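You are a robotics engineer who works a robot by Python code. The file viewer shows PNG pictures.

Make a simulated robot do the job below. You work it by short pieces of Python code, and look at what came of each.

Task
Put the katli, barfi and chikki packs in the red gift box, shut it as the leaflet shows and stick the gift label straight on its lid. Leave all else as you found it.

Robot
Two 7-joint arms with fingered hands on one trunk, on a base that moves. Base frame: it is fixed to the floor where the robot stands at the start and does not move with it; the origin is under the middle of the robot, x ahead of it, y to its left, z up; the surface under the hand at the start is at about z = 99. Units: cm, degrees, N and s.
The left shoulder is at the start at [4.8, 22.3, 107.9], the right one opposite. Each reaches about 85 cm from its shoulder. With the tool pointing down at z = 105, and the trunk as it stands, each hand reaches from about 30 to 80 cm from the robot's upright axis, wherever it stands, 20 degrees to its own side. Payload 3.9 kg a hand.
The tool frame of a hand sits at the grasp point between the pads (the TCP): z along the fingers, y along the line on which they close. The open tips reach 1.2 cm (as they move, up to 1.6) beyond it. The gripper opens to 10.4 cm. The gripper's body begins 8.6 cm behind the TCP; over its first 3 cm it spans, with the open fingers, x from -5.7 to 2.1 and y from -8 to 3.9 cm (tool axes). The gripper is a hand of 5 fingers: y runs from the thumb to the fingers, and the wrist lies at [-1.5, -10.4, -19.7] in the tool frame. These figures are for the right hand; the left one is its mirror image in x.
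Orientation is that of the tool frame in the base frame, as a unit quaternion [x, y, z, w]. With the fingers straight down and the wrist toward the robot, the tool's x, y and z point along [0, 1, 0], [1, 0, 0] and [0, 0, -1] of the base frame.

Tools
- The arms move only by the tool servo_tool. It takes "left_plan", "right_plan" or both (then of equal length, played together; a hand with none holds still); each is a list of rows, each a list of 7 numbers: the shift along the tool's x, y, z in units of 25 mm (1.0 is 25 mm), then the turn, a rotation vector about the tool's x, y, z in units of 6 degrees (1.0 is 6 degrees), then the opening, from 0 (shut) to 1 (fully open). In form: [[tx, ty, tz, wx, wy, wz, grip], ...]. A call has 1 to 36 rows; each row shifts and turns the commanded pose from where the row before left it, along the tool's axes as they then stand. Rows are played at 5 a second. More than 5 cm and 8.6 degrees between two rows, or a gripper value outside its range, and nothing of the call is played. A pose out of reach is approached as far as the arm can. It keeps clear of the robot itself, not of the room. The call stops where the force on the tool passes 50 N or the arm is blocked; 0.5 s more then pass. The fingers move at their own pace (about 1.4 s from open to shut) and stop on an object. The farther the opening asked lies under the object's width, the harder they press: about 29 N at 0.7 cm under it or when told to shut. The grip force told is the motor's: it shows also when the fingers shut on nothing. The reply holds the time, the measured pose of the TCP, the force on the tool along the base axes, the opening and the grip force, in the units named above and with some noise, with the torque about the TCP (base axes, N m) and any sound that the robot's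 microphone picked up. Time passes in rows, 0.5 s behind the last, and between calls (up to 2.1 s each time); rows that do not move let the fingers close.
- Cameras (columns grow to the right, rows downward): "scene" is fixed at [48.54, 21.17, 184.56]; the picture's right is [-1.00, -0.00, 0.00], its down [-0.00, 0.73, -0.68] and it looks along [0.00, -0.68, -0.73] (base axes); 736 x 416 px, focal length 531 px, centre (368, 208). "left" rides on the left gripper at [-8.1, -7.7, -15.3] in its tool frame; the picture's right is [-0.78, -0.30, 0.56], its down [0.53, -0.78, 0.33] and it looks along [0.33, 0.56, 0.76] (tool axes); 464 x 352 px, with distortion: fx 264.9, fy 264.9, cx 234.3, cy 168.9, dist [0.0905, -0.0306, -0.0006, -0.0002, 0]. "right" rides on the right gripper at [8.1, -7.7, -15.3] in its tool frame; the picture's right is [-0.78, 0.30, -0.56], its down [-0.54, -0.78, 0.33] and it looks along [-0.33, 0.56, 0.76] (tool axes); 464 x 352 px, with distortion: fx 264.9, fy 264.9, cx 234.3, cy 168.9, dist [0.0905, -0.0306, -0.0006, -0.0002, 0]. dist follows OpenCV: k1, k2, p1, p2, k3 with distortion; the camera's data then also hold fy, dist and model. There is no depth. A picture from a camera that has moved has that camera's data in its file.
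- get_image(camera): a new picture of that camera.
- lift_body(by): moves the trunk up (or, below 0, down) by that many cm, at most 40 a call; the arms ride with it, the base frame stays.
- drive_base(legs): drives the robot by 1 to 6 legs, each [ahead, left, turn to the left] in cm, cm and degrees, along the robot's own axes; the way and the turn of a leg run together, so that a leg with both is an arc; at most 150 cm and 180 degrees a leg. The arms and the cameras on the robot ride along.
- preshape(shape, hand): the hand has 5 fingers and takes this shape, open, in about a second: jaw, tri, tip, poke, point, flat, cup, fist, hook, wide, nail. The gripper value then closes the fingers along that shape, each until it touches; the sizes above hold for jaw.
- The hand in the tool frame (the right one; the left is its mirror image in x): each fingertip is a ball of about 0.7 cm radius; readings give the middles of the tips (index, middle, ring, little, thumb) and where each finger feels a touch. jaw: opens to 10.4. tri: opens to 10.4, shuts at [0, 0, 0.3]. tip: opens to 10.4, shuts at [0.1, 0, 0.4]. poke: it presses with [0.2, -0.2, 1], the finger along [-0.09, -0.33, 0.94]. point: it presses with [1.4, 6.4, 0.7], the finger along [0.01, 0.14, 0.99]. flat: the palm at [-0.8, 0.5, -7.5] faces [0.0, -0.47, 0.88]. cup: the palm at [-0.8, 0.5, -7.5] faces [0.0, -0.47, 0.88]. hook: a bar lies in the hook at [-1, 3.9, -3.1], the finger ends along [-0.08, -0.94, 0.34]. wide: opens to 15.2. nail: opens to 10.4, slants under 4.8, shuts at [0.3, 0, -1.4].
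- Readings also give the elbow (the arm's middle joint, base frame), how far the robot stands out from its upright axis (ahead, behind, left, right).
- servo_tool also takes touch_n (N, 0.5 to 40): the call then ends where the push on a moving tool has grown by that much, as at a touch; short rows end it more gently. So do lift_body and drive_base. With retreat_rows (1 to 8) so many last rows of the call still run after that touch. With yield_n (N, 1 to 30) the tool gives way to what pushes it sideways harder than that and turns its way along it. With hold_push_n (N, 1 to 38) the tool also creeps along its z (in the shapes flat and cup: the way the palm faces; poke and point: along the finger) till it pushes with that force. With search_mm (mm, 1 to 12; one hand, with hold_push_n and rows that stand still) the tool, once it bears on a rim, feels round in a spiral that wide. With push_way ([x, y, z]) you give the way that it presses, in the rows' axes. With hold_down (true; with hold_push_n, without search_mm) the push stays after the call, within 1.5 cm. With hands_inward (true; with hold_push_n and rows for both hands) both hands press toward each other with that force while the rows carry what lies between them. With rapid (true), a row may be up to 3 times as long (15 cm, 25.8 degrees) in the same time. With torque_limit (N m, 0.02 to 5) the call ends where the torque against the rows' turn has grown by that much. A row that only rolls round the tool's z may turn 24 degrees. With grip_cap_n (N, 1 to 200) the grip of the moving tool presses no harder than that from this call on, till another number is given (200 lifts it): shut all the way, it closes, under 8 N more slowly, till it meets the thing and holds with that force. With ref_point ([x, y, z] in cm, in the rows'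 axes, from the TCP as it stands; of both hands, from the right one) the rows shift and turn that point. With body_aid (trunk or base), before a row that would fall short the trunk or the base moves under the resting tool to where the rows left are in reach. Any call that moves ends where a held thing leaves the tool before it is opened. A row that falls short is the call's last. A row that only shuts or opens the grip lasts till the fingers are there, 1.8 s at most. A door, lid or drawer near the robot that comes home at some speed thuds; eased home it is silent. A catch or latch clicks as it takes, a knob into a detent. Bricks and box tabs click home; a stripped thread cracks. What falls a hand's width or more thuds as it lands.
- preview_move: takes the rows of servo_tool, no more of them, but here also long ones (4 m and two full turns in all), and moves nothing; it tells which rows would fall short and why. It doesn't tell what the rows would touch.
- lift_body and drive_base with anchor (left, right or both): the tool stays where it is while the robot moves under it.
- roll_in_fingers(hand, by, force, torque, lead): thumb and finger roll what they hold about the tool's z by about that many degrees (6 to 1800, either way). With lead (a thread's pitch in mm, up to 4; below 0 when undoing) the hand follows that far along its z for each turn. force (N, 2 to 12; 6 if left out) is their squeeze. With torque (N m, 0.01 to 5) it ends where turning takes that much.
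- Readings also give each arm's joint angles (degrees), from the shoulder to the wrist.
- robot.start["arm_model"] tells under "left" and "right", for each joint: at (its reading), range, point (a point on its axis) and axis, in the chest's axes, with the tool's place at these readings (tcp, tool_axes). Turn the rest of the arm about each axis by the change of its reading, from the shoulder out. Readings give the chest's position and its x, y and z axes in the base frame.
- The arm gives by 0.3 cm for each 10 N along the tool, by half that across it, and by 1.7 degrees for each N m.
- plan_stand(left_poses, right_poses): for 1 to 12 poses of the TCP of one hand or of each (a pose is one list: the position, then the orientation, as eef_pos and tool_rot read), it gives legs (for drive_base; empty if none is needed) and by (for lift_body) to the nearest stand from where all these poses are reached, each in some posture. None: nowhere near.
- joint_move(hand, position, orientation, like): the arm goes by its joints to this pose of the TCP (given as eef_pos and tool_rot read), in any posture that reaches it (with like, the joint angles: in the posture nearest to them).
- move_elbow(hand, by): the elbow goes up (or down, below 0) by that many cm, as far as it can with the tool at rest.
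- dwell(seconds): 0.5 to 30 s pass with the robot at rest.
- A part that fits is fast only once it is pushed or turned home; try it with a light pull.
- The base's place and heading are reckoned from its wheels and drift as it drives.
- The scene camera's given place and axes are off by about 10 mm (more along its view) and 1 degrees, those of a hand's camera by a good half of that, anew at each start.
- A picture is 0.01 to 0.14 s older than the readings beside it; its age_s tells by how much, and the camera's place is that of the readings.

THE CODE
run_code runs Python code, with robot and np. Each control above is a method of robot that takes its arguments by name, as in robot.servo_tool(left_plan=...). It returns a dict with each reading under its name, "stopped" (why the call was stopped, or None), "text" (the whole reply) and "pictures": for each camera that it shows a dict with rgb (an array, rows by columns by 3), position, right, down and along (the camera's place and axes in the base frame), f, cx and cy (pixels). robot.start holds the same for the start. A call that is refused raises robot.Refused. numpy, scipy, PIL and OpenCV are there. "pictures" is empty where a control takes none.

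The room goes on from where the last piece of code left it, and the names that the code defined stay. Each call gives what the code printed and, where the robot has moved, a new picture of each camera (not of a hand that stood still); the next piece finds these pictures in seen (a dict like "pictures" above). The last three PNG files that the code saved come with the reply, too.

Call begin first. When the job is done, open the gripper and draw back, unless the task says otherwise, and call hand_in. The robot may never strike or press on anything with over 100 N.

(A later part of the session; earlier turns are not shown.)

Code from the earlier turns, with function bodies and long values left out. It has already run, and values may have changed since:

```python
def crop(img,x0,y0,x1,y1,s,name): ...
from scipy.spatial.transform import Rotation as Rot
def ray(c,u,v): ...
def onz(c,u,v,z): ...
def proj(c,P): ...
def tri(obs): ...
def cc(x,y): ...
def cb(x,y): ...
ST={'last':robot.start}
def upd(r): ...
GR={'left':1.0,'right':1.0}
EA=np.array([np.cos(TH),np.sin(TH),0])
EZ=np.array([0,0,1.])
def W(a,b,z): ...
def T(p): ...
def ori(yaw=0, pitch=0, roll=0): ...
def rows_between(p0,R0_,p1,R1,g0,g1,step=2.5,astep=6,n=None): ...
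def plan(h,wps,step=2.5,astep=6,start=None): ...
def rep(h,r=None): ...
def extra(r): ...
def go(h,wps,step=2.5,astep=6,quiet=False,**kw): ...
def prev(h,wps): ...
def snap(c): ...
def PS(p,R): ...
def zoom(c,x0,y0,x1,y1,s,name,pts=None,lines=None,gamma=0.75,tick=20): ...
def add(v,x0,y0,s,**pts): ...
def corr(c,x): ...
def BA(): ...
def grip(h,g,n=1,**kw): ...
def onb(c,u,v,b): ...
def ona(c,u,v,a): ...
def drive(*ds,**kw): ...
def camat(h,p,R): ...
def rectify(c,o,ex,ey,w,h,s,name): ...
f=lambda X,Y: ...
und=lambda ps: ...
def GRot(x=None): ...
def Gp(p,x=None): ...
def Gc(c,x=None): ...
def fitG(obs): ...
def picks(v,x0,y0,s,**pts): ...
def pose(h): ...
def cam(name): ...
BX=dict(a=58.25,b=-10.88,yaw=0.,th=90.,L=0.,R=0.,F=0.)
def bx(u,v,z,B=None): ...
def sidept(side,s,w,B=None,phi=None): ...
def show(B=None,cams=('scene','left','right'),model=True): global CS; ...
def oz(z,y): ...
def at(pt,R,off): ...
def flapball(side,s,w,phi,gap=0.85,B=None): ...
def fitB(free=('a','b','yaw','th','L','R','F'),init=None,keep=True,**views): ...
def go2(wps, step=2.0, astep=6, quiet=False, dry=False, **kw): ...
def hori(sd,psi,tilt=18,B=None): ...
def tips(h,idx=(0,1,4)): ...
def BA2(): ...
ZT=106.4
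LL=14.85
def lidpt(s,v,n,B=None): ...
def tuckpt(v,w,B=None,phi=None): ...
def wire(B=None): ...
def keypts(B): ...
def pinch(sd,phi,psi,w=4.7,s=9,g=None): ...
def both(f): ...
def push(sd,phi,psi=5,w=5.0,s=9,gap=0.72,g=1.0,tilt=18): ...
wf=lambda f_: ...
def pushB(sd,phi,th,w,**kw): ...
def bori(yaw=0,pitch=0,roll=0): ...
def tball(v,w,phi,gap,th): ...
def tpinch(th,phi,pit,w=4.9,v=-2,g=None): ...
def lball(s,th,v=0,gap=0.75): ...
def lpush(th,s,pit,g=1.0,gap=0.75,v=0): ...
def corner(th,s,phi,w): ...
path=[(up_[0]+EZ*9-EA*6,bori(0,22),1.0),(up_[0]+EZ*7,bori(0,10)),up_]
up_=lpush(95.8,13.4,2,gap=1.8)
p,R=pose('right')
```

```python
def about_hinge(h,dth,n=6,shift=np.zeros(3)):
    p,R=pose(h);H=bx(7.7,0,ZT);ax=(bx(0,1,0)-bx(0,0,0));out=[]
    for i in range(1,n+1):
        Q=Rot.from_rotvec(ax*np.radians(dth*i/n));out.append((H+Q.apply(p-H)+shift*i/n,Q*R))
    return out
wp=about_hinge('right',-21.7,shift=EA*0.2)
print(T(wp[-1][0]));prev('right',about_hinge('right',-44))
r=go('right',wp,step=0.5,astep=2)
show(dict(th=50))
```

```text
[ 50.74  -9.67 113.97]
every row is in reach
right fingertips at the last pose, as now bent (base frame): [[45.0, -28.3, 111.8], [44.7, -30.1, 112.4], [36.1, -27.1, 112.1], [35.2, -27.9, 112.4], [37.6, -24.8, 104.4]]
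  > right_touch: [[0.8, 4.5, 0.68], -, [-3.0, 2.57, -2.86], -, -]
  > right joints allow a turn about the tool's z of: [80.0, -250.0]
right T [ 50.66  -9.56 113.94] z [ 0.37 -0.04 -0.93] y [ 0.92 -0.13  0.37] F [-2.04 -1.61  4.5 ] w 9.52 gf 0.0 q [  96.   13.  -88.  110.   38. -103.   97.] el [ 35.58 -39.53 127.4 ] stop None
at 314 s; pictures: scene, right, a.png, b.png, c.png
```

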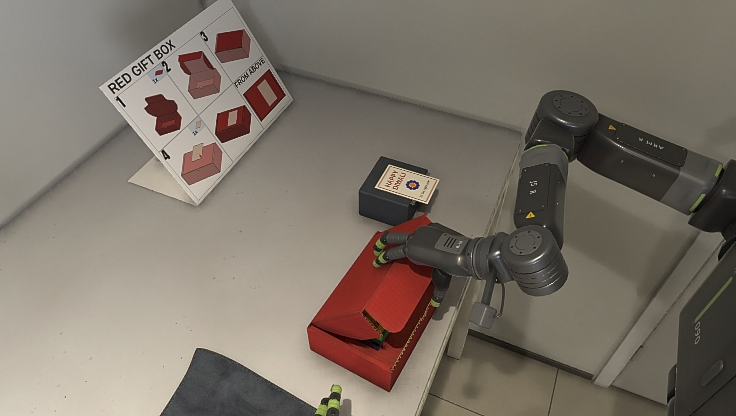

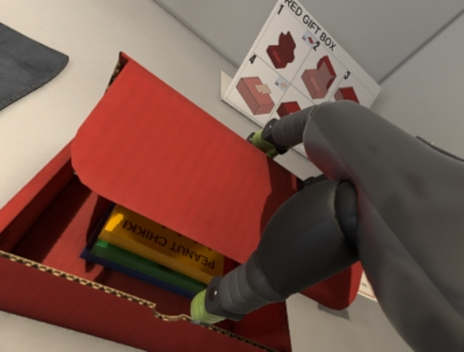

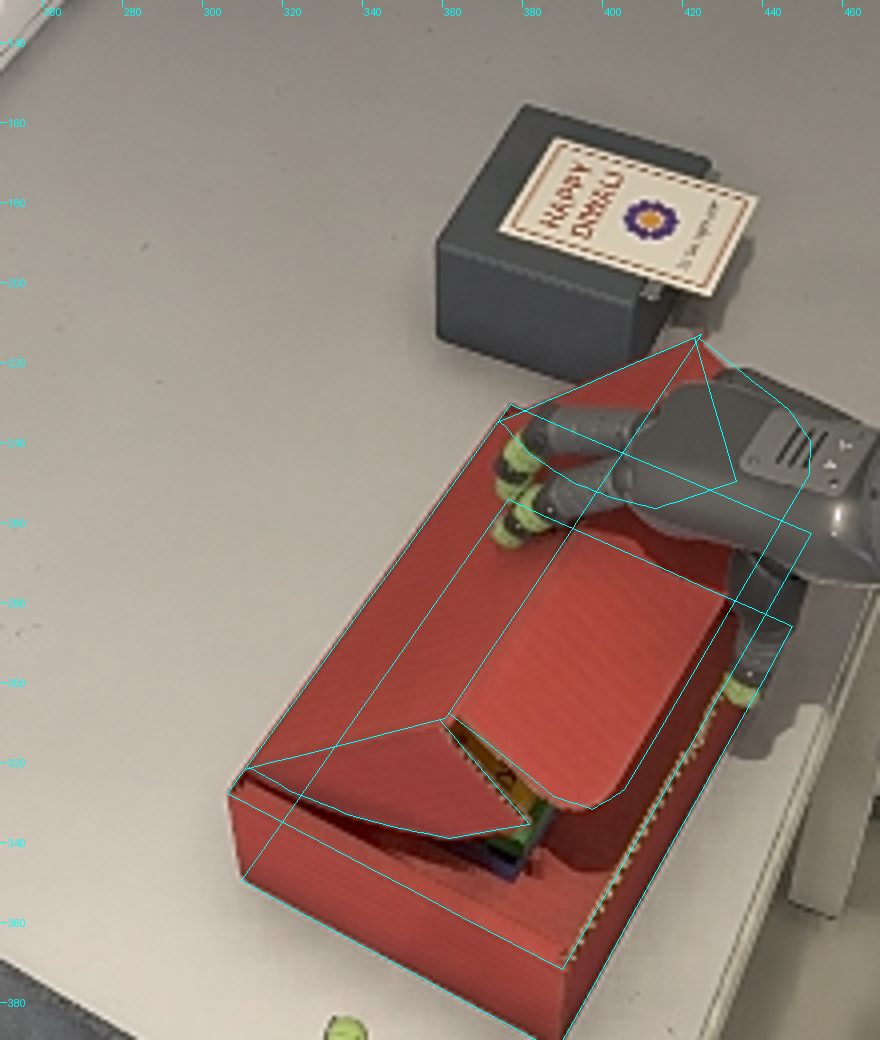

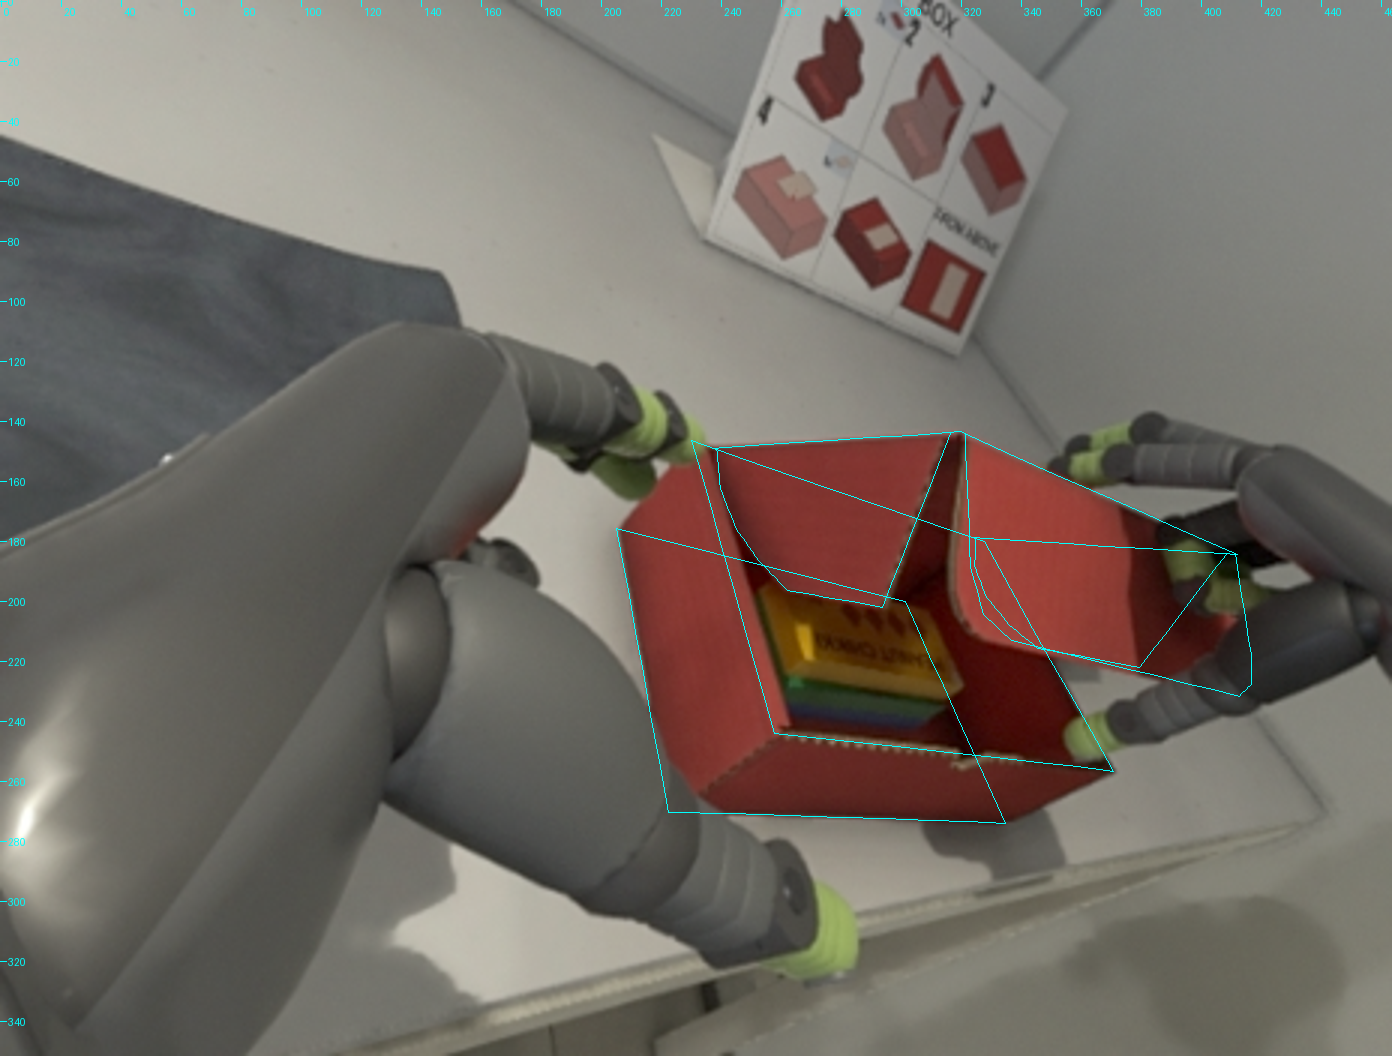

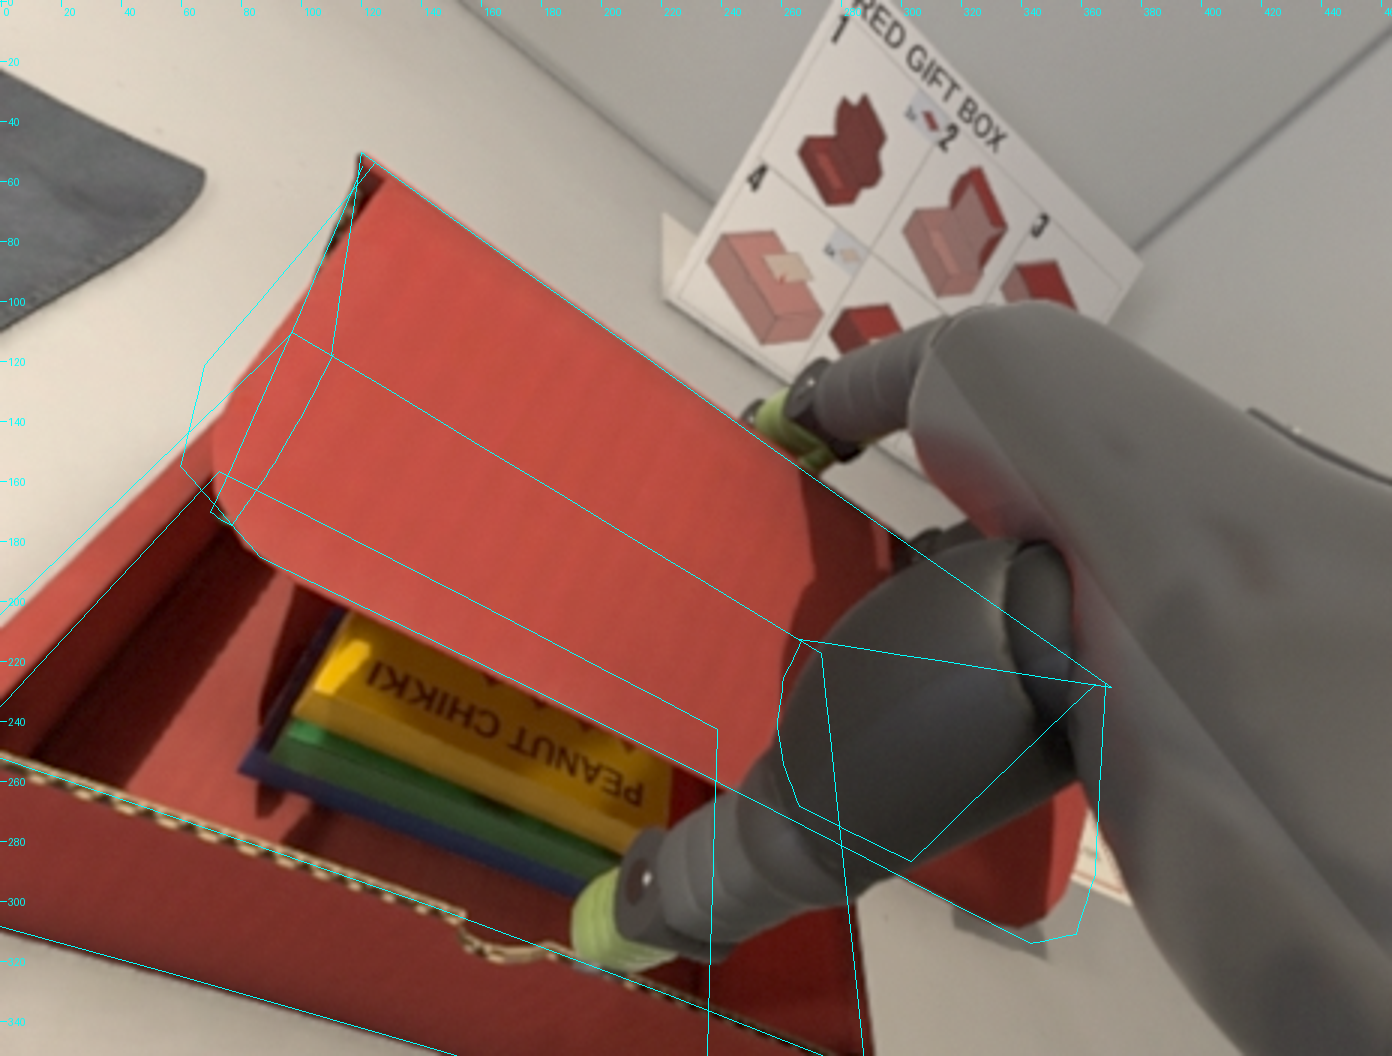

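```python
BX['th']=50
r=go('right',about_hinge('right',-23),step=0.5,astep=2)
show(dict(th=27))
```

```text
> right_touch: [[0.88, 3.9, -2.89], -, [-3.01, 2.54, -2.8], -, -]
  > right joints allow a turn about the tool's z of: [0.0, -120.0]
right T [ 48.5   -9.42 108.58] z [ 0.7  -0.07 -0.71] y [ 0.7  -0.1   0.71] F [-1.49  0.46  1.8 ] w 9.77 gf 0.1 q [  89.    7. -109.  117.    8. -114.  114.] el [ 35.76 -35.86 124.04] stop None
at 321 s; pictures: scene, right, a.png, b.png, c.png
```

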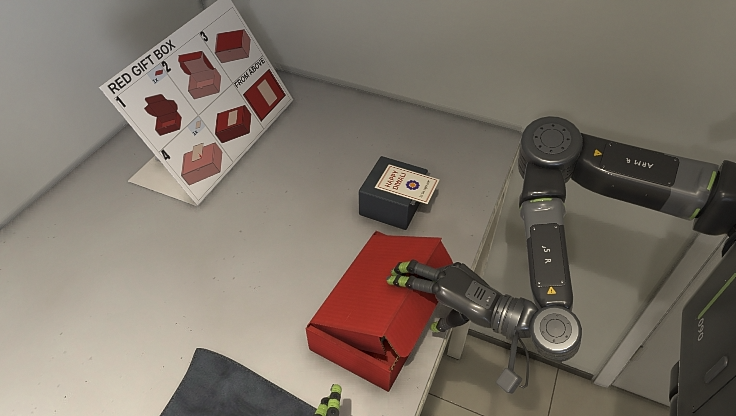

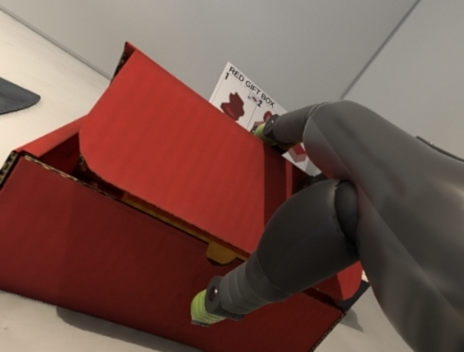

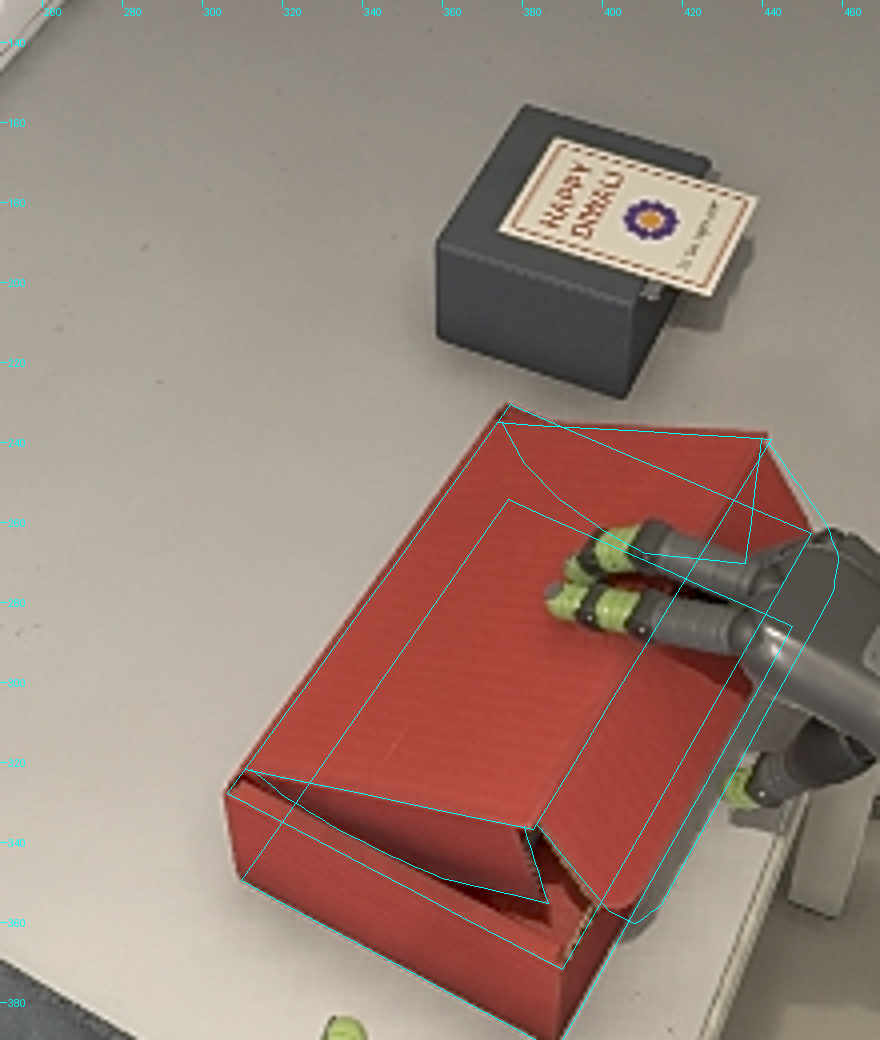

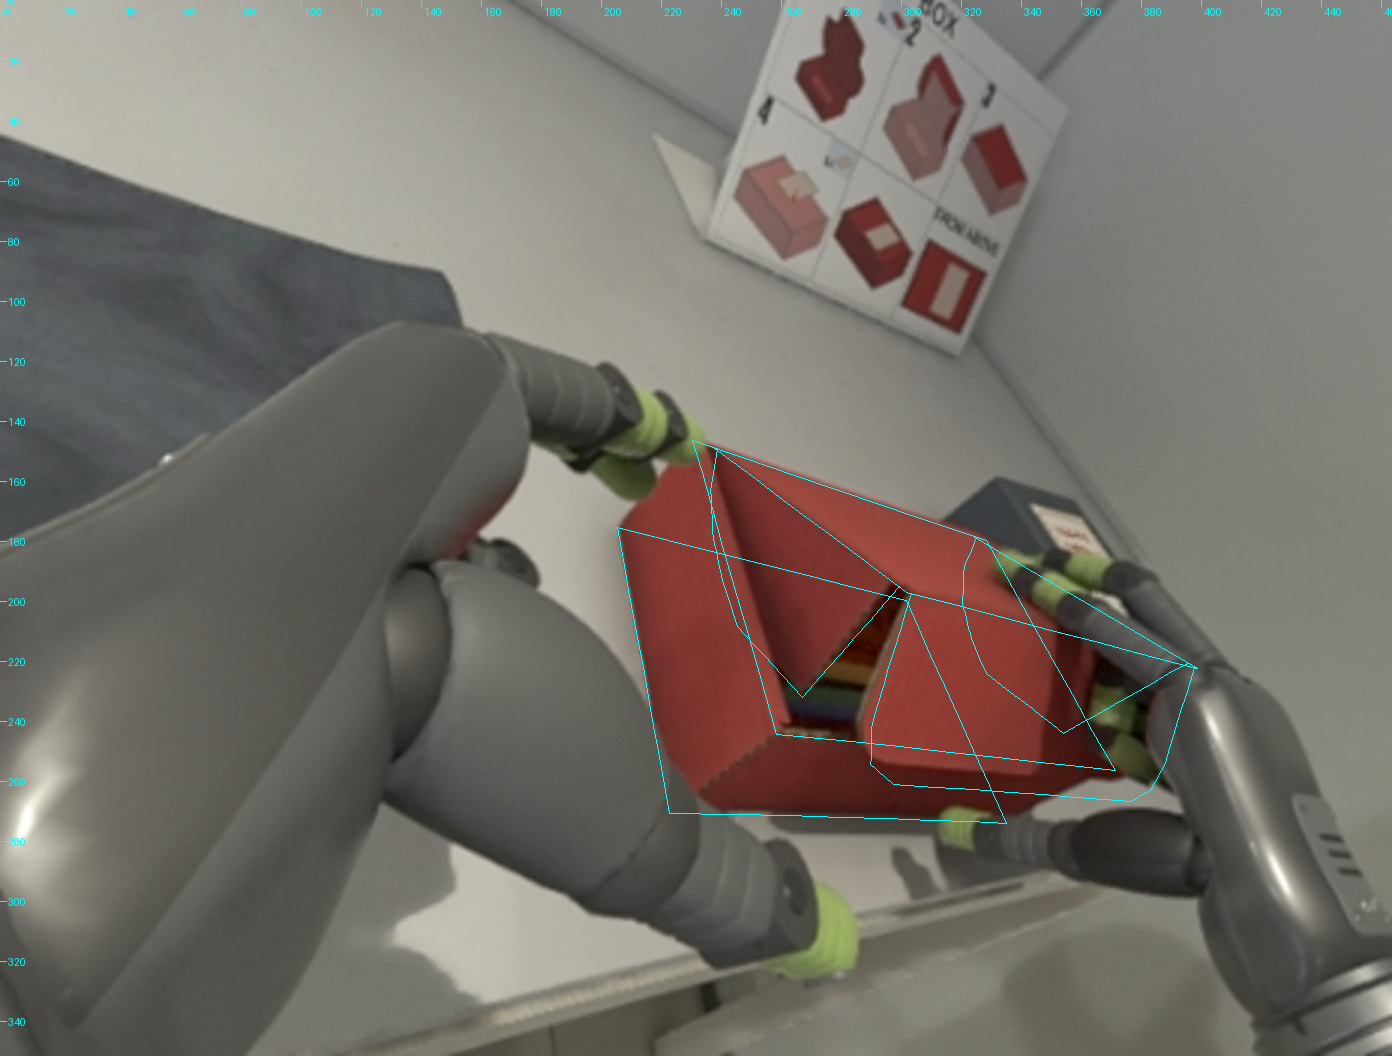

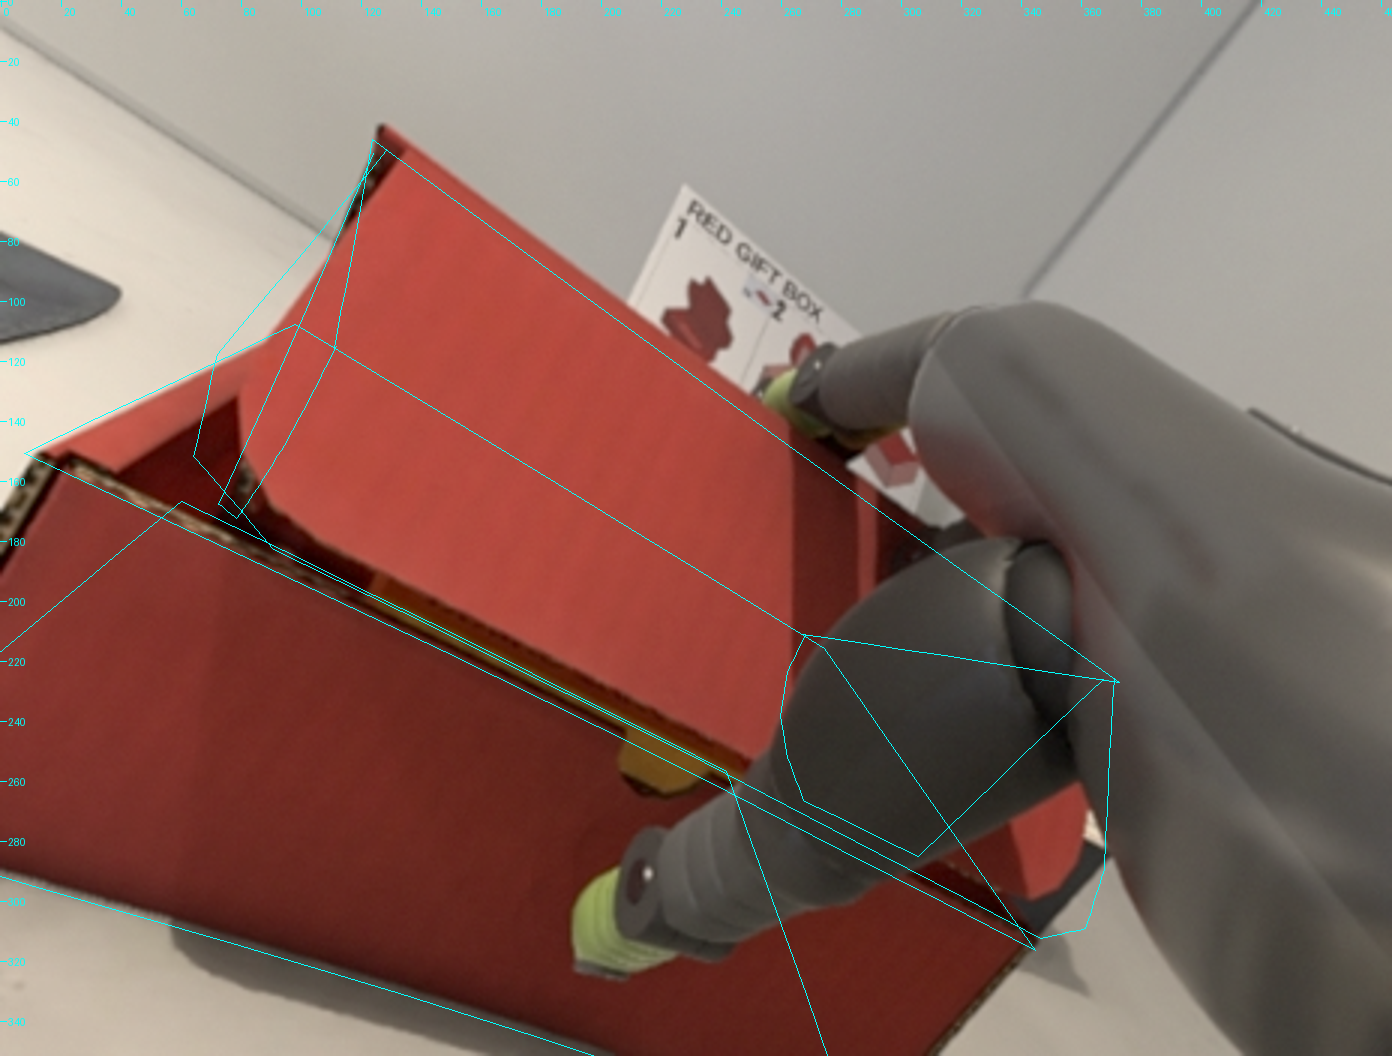

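```python
r=go('right',about_hinge('right',34),step=0.8,astep=3)
p,R=pose('right')
r=go('right',[(p+EZ*7,bori(0,20))],step=1.2)
r=upd(robot.preshape(shape='jaw',hand='right'));GR['right']=1.0
show(dict(th=56,F=78))
```

```text
> right joints allow a turn about the tool's z of: [110.0, -180.0]
right T [ 52.6   -9.76 115.96] z [ 0.18 -0.01 -0.98] y [ 0.97 -0.13  0.18] F [-1.05  0.43  0.  ] w 9.57 gf 0.0 q [ 96.  13. -82. 100.  49. -99.  88.] el [ 35.33 -39.27 128.83] stop None
  > right joints allow a turn about the tool's z of: [110.0, -190.0]
right T [ 52.54  -9.74 122.82] z [ 0.34 -0.03 -0.94] y [ 0.93 -0.09  0.34] F [ 0.05 -0.63  0.5 ] w 9.57 gf 0.0 q [ 102.   13.  -80.  103.   46. -102.   86.] el [ 34.91 -39.37 132.22] stop None
at 331 s; pictures: scene, right, a.png, b.png, c.png
```

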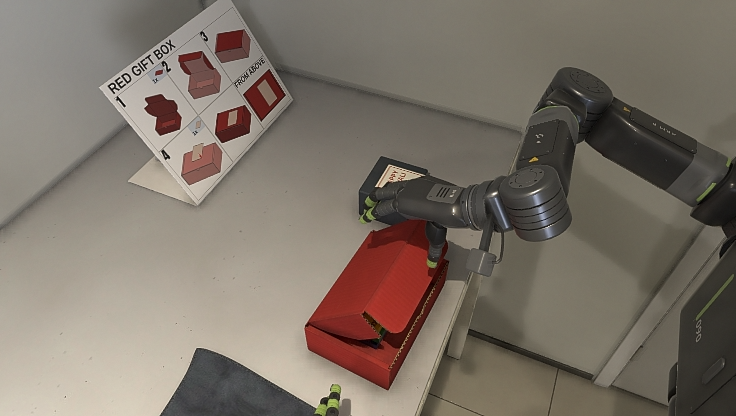

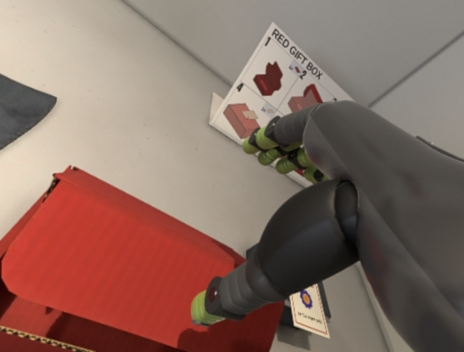

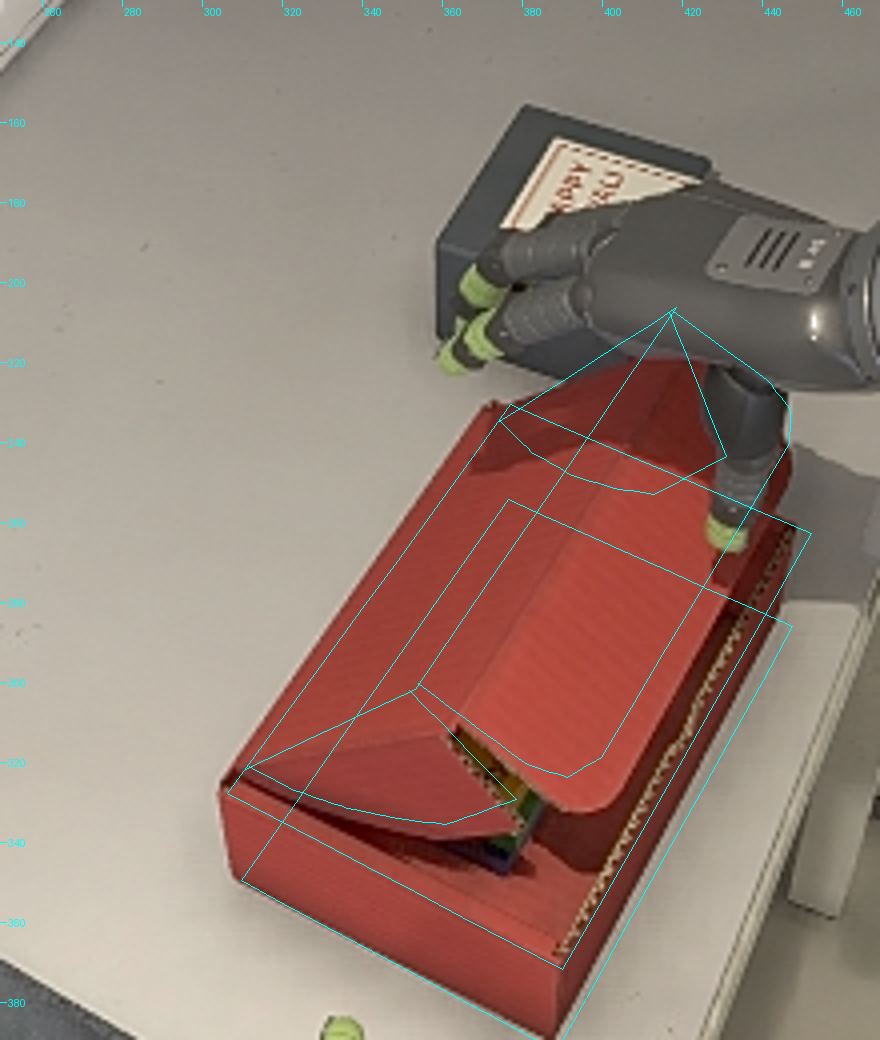

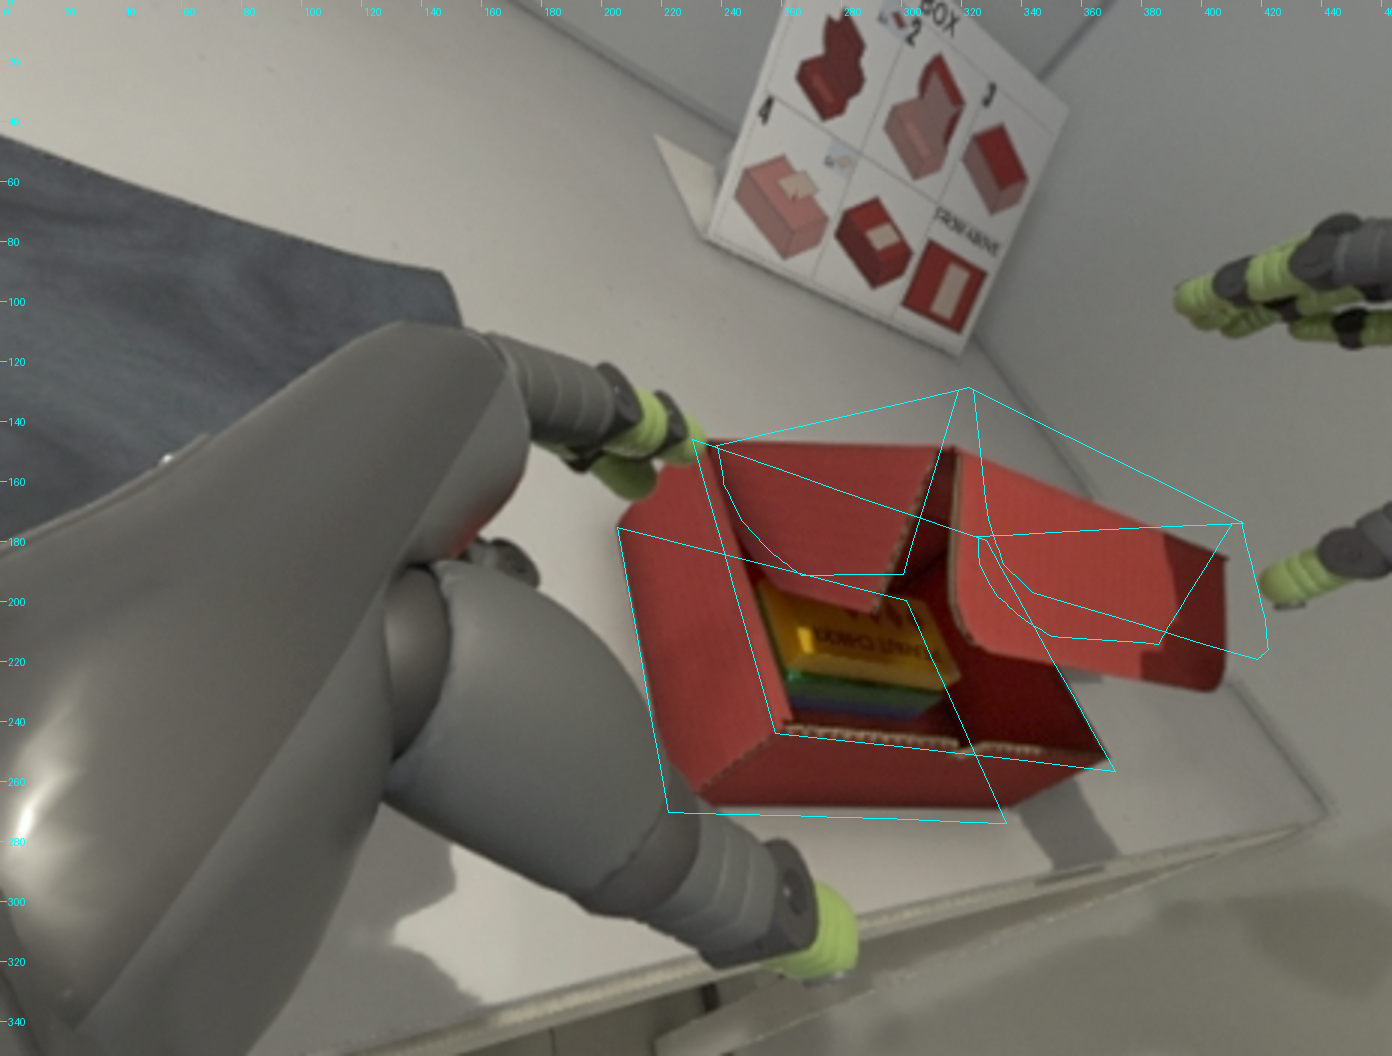

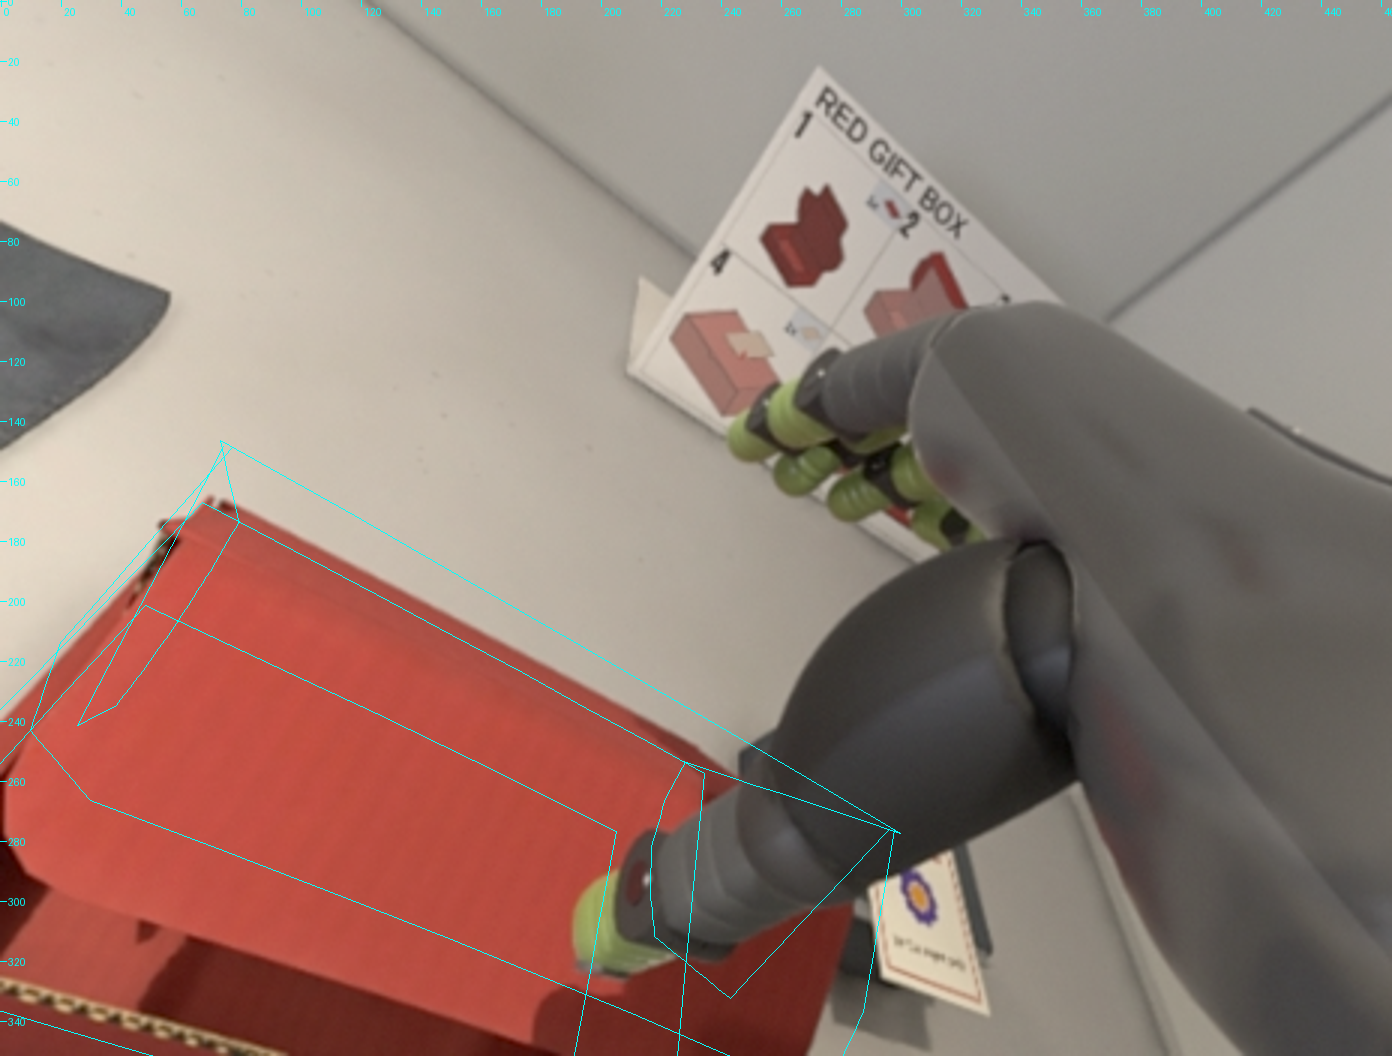

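```python
fitB(init=dict(th=47,F=78),free=('a','b','yaw','th','L','F'),scene=dict(FLt=(557,962),BLt=(218,790),BLb=(232,877),lidL=(450,728),L1=(522,832),TL=(585,812)),left=dict(FRt=(1110,757),FRb=(1010,806),lidL=(948,445),lidR=(1229,556),L1=(875,613),TL=(972,645),TR=(1221,686)),right=dict(lidL=(160,523)))
def lpush(th,s,pit,g=1.0,gap=0.75,v=0):
    R=bori(0,pit);return (at(lball(s,th,v,gap),R,[0,0.75+5.15*g,0.4]),R,g)
a0=lpush(47,10,-3,g=0.9,gap=1.8)
wp=[(a0[0]+EZ*4,bori(0,5),0.9),a0,lpush(42,10,-2,g=0.9),lpush(36,10,0,g=0.9)]
prev('right',wp+[corner(35,10,106,4.5),corner(22,10,106,4.5)])
for w_ in wp[1:]: 
    p,R,g=w_;print('thumb',T(p+R.apply([0,-0.75-5.15*g,0.3])))
print([T(tball(0,6.7,78,0,t_)) for t_ in (47,42,36)])
```

```text
{'a': 55.2, 'b': -9.9, 'yaw': -4.3, 'th': 46.9, 'L': 97.7, 'R': 103.5, 'F': 78.8} res [0.3 0.5 0.5 0.4 1.2 2.2 0.9 3.  2.3 0.5 1.1 6.2 1.4 0.4]
every row is in reach
right fingertips at the last pose, as now bent (base frame): [[48.0, -29.5, 112.1], [47.3, -31.1, 112.0], [46.4, -32.5, 112.4], [44.8, -33.4, 113.9], [38.3, -25.3, 106.7]]
thumb [ 46.68  -9.22 115.6 ]
thumb [ 45.25  -9.11 114.12]
thumb [ 44.52  -9.05 112.98]
[array([ 47.06,  -9.25, 113.81]), array([ 46.48,  -9.2 , 112.4 ]), array([ 45.95,  -9.16, 110.65])]
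at 333 s; pictures: scene
```

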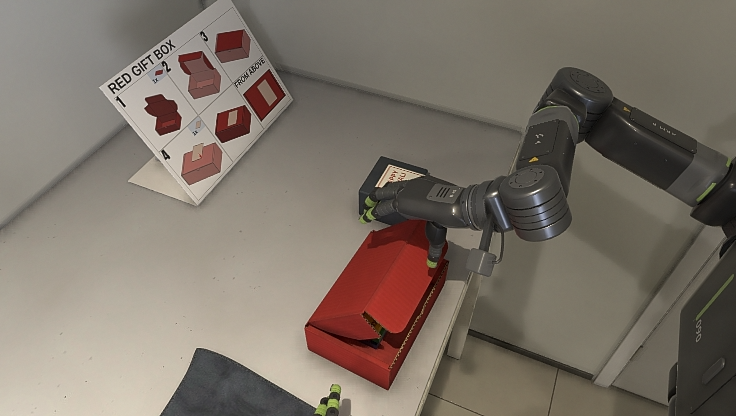

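```python
r=go('right',wp[:2],step=1.0,astep=4)
r=go('right',wp[2:],step=0.4)
wq=[corner(36,10,f_,4.3) for f_ in (76,84,92,100,106)]
r=go('right',wq,step=0.25,astep=1.5)
print(r['right_fingertips'],wq[-1][2])
show(dict(th=36,F=106))
```

```text
> right joints allow a turn about the tool's z of: [90.0, -140.0]
right T [ 51.96  -9.53 115.59] z [-0.05  0.   -1.  ] y [ 1.   -0.08 -0.05] F [-0.43  0.25  0.  ] w 9.15 gf 0.0 q [ 95.  12. -76.  91.  61. -99.  78.] el [ 35.66 -38.64 128.56] stop None
  > right_touch: [[0.63, 5.03, 0.94], [-1.06, 4.99, 0.91], -, -, -]
  > right joints allow a turn about the tool's z of: [100.0, -160.0]
right T [ 49.94  -9.58 113.4 ] z [ 0.  0. -1.] y [ 1.   -0.07  0.  ] F [0.65 0.27 1.1 ] w 9.47 gf 0.1 q [ 94.  14. -79.  99.  58. -99.  84.] el [ 35.75 -39.86 127.5 ] stop None
  > right_touch: [-, -, -, -, [-0.03, -3.76, 0.79]]
  > right joints allow a turn about the tool's z of: [110.0, -220.0]
right T [ 51.55  -9.52 112.46] z [ 0.22 -0.01 -0.98] y [ 0.97 -0.07  0.22] F [-1.41 -1.03  1.2 ] w 8.17 gf 5.0 q [ 93.  14. -84. 104.  44. -97.  89.] el [ 35.75 -40.17 126.74] stop None
[[0.51, 4.7, 0.53], [-1.2, 4.67, 0.35], [-2.67, 4.55, -0.03], [-4.34, 4.61, -1.41], [-0.08, -4.21, 0.41]] 0.5189193007890077
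at 346 s; pictures: scene, right, a.png, b.png, c.png
```

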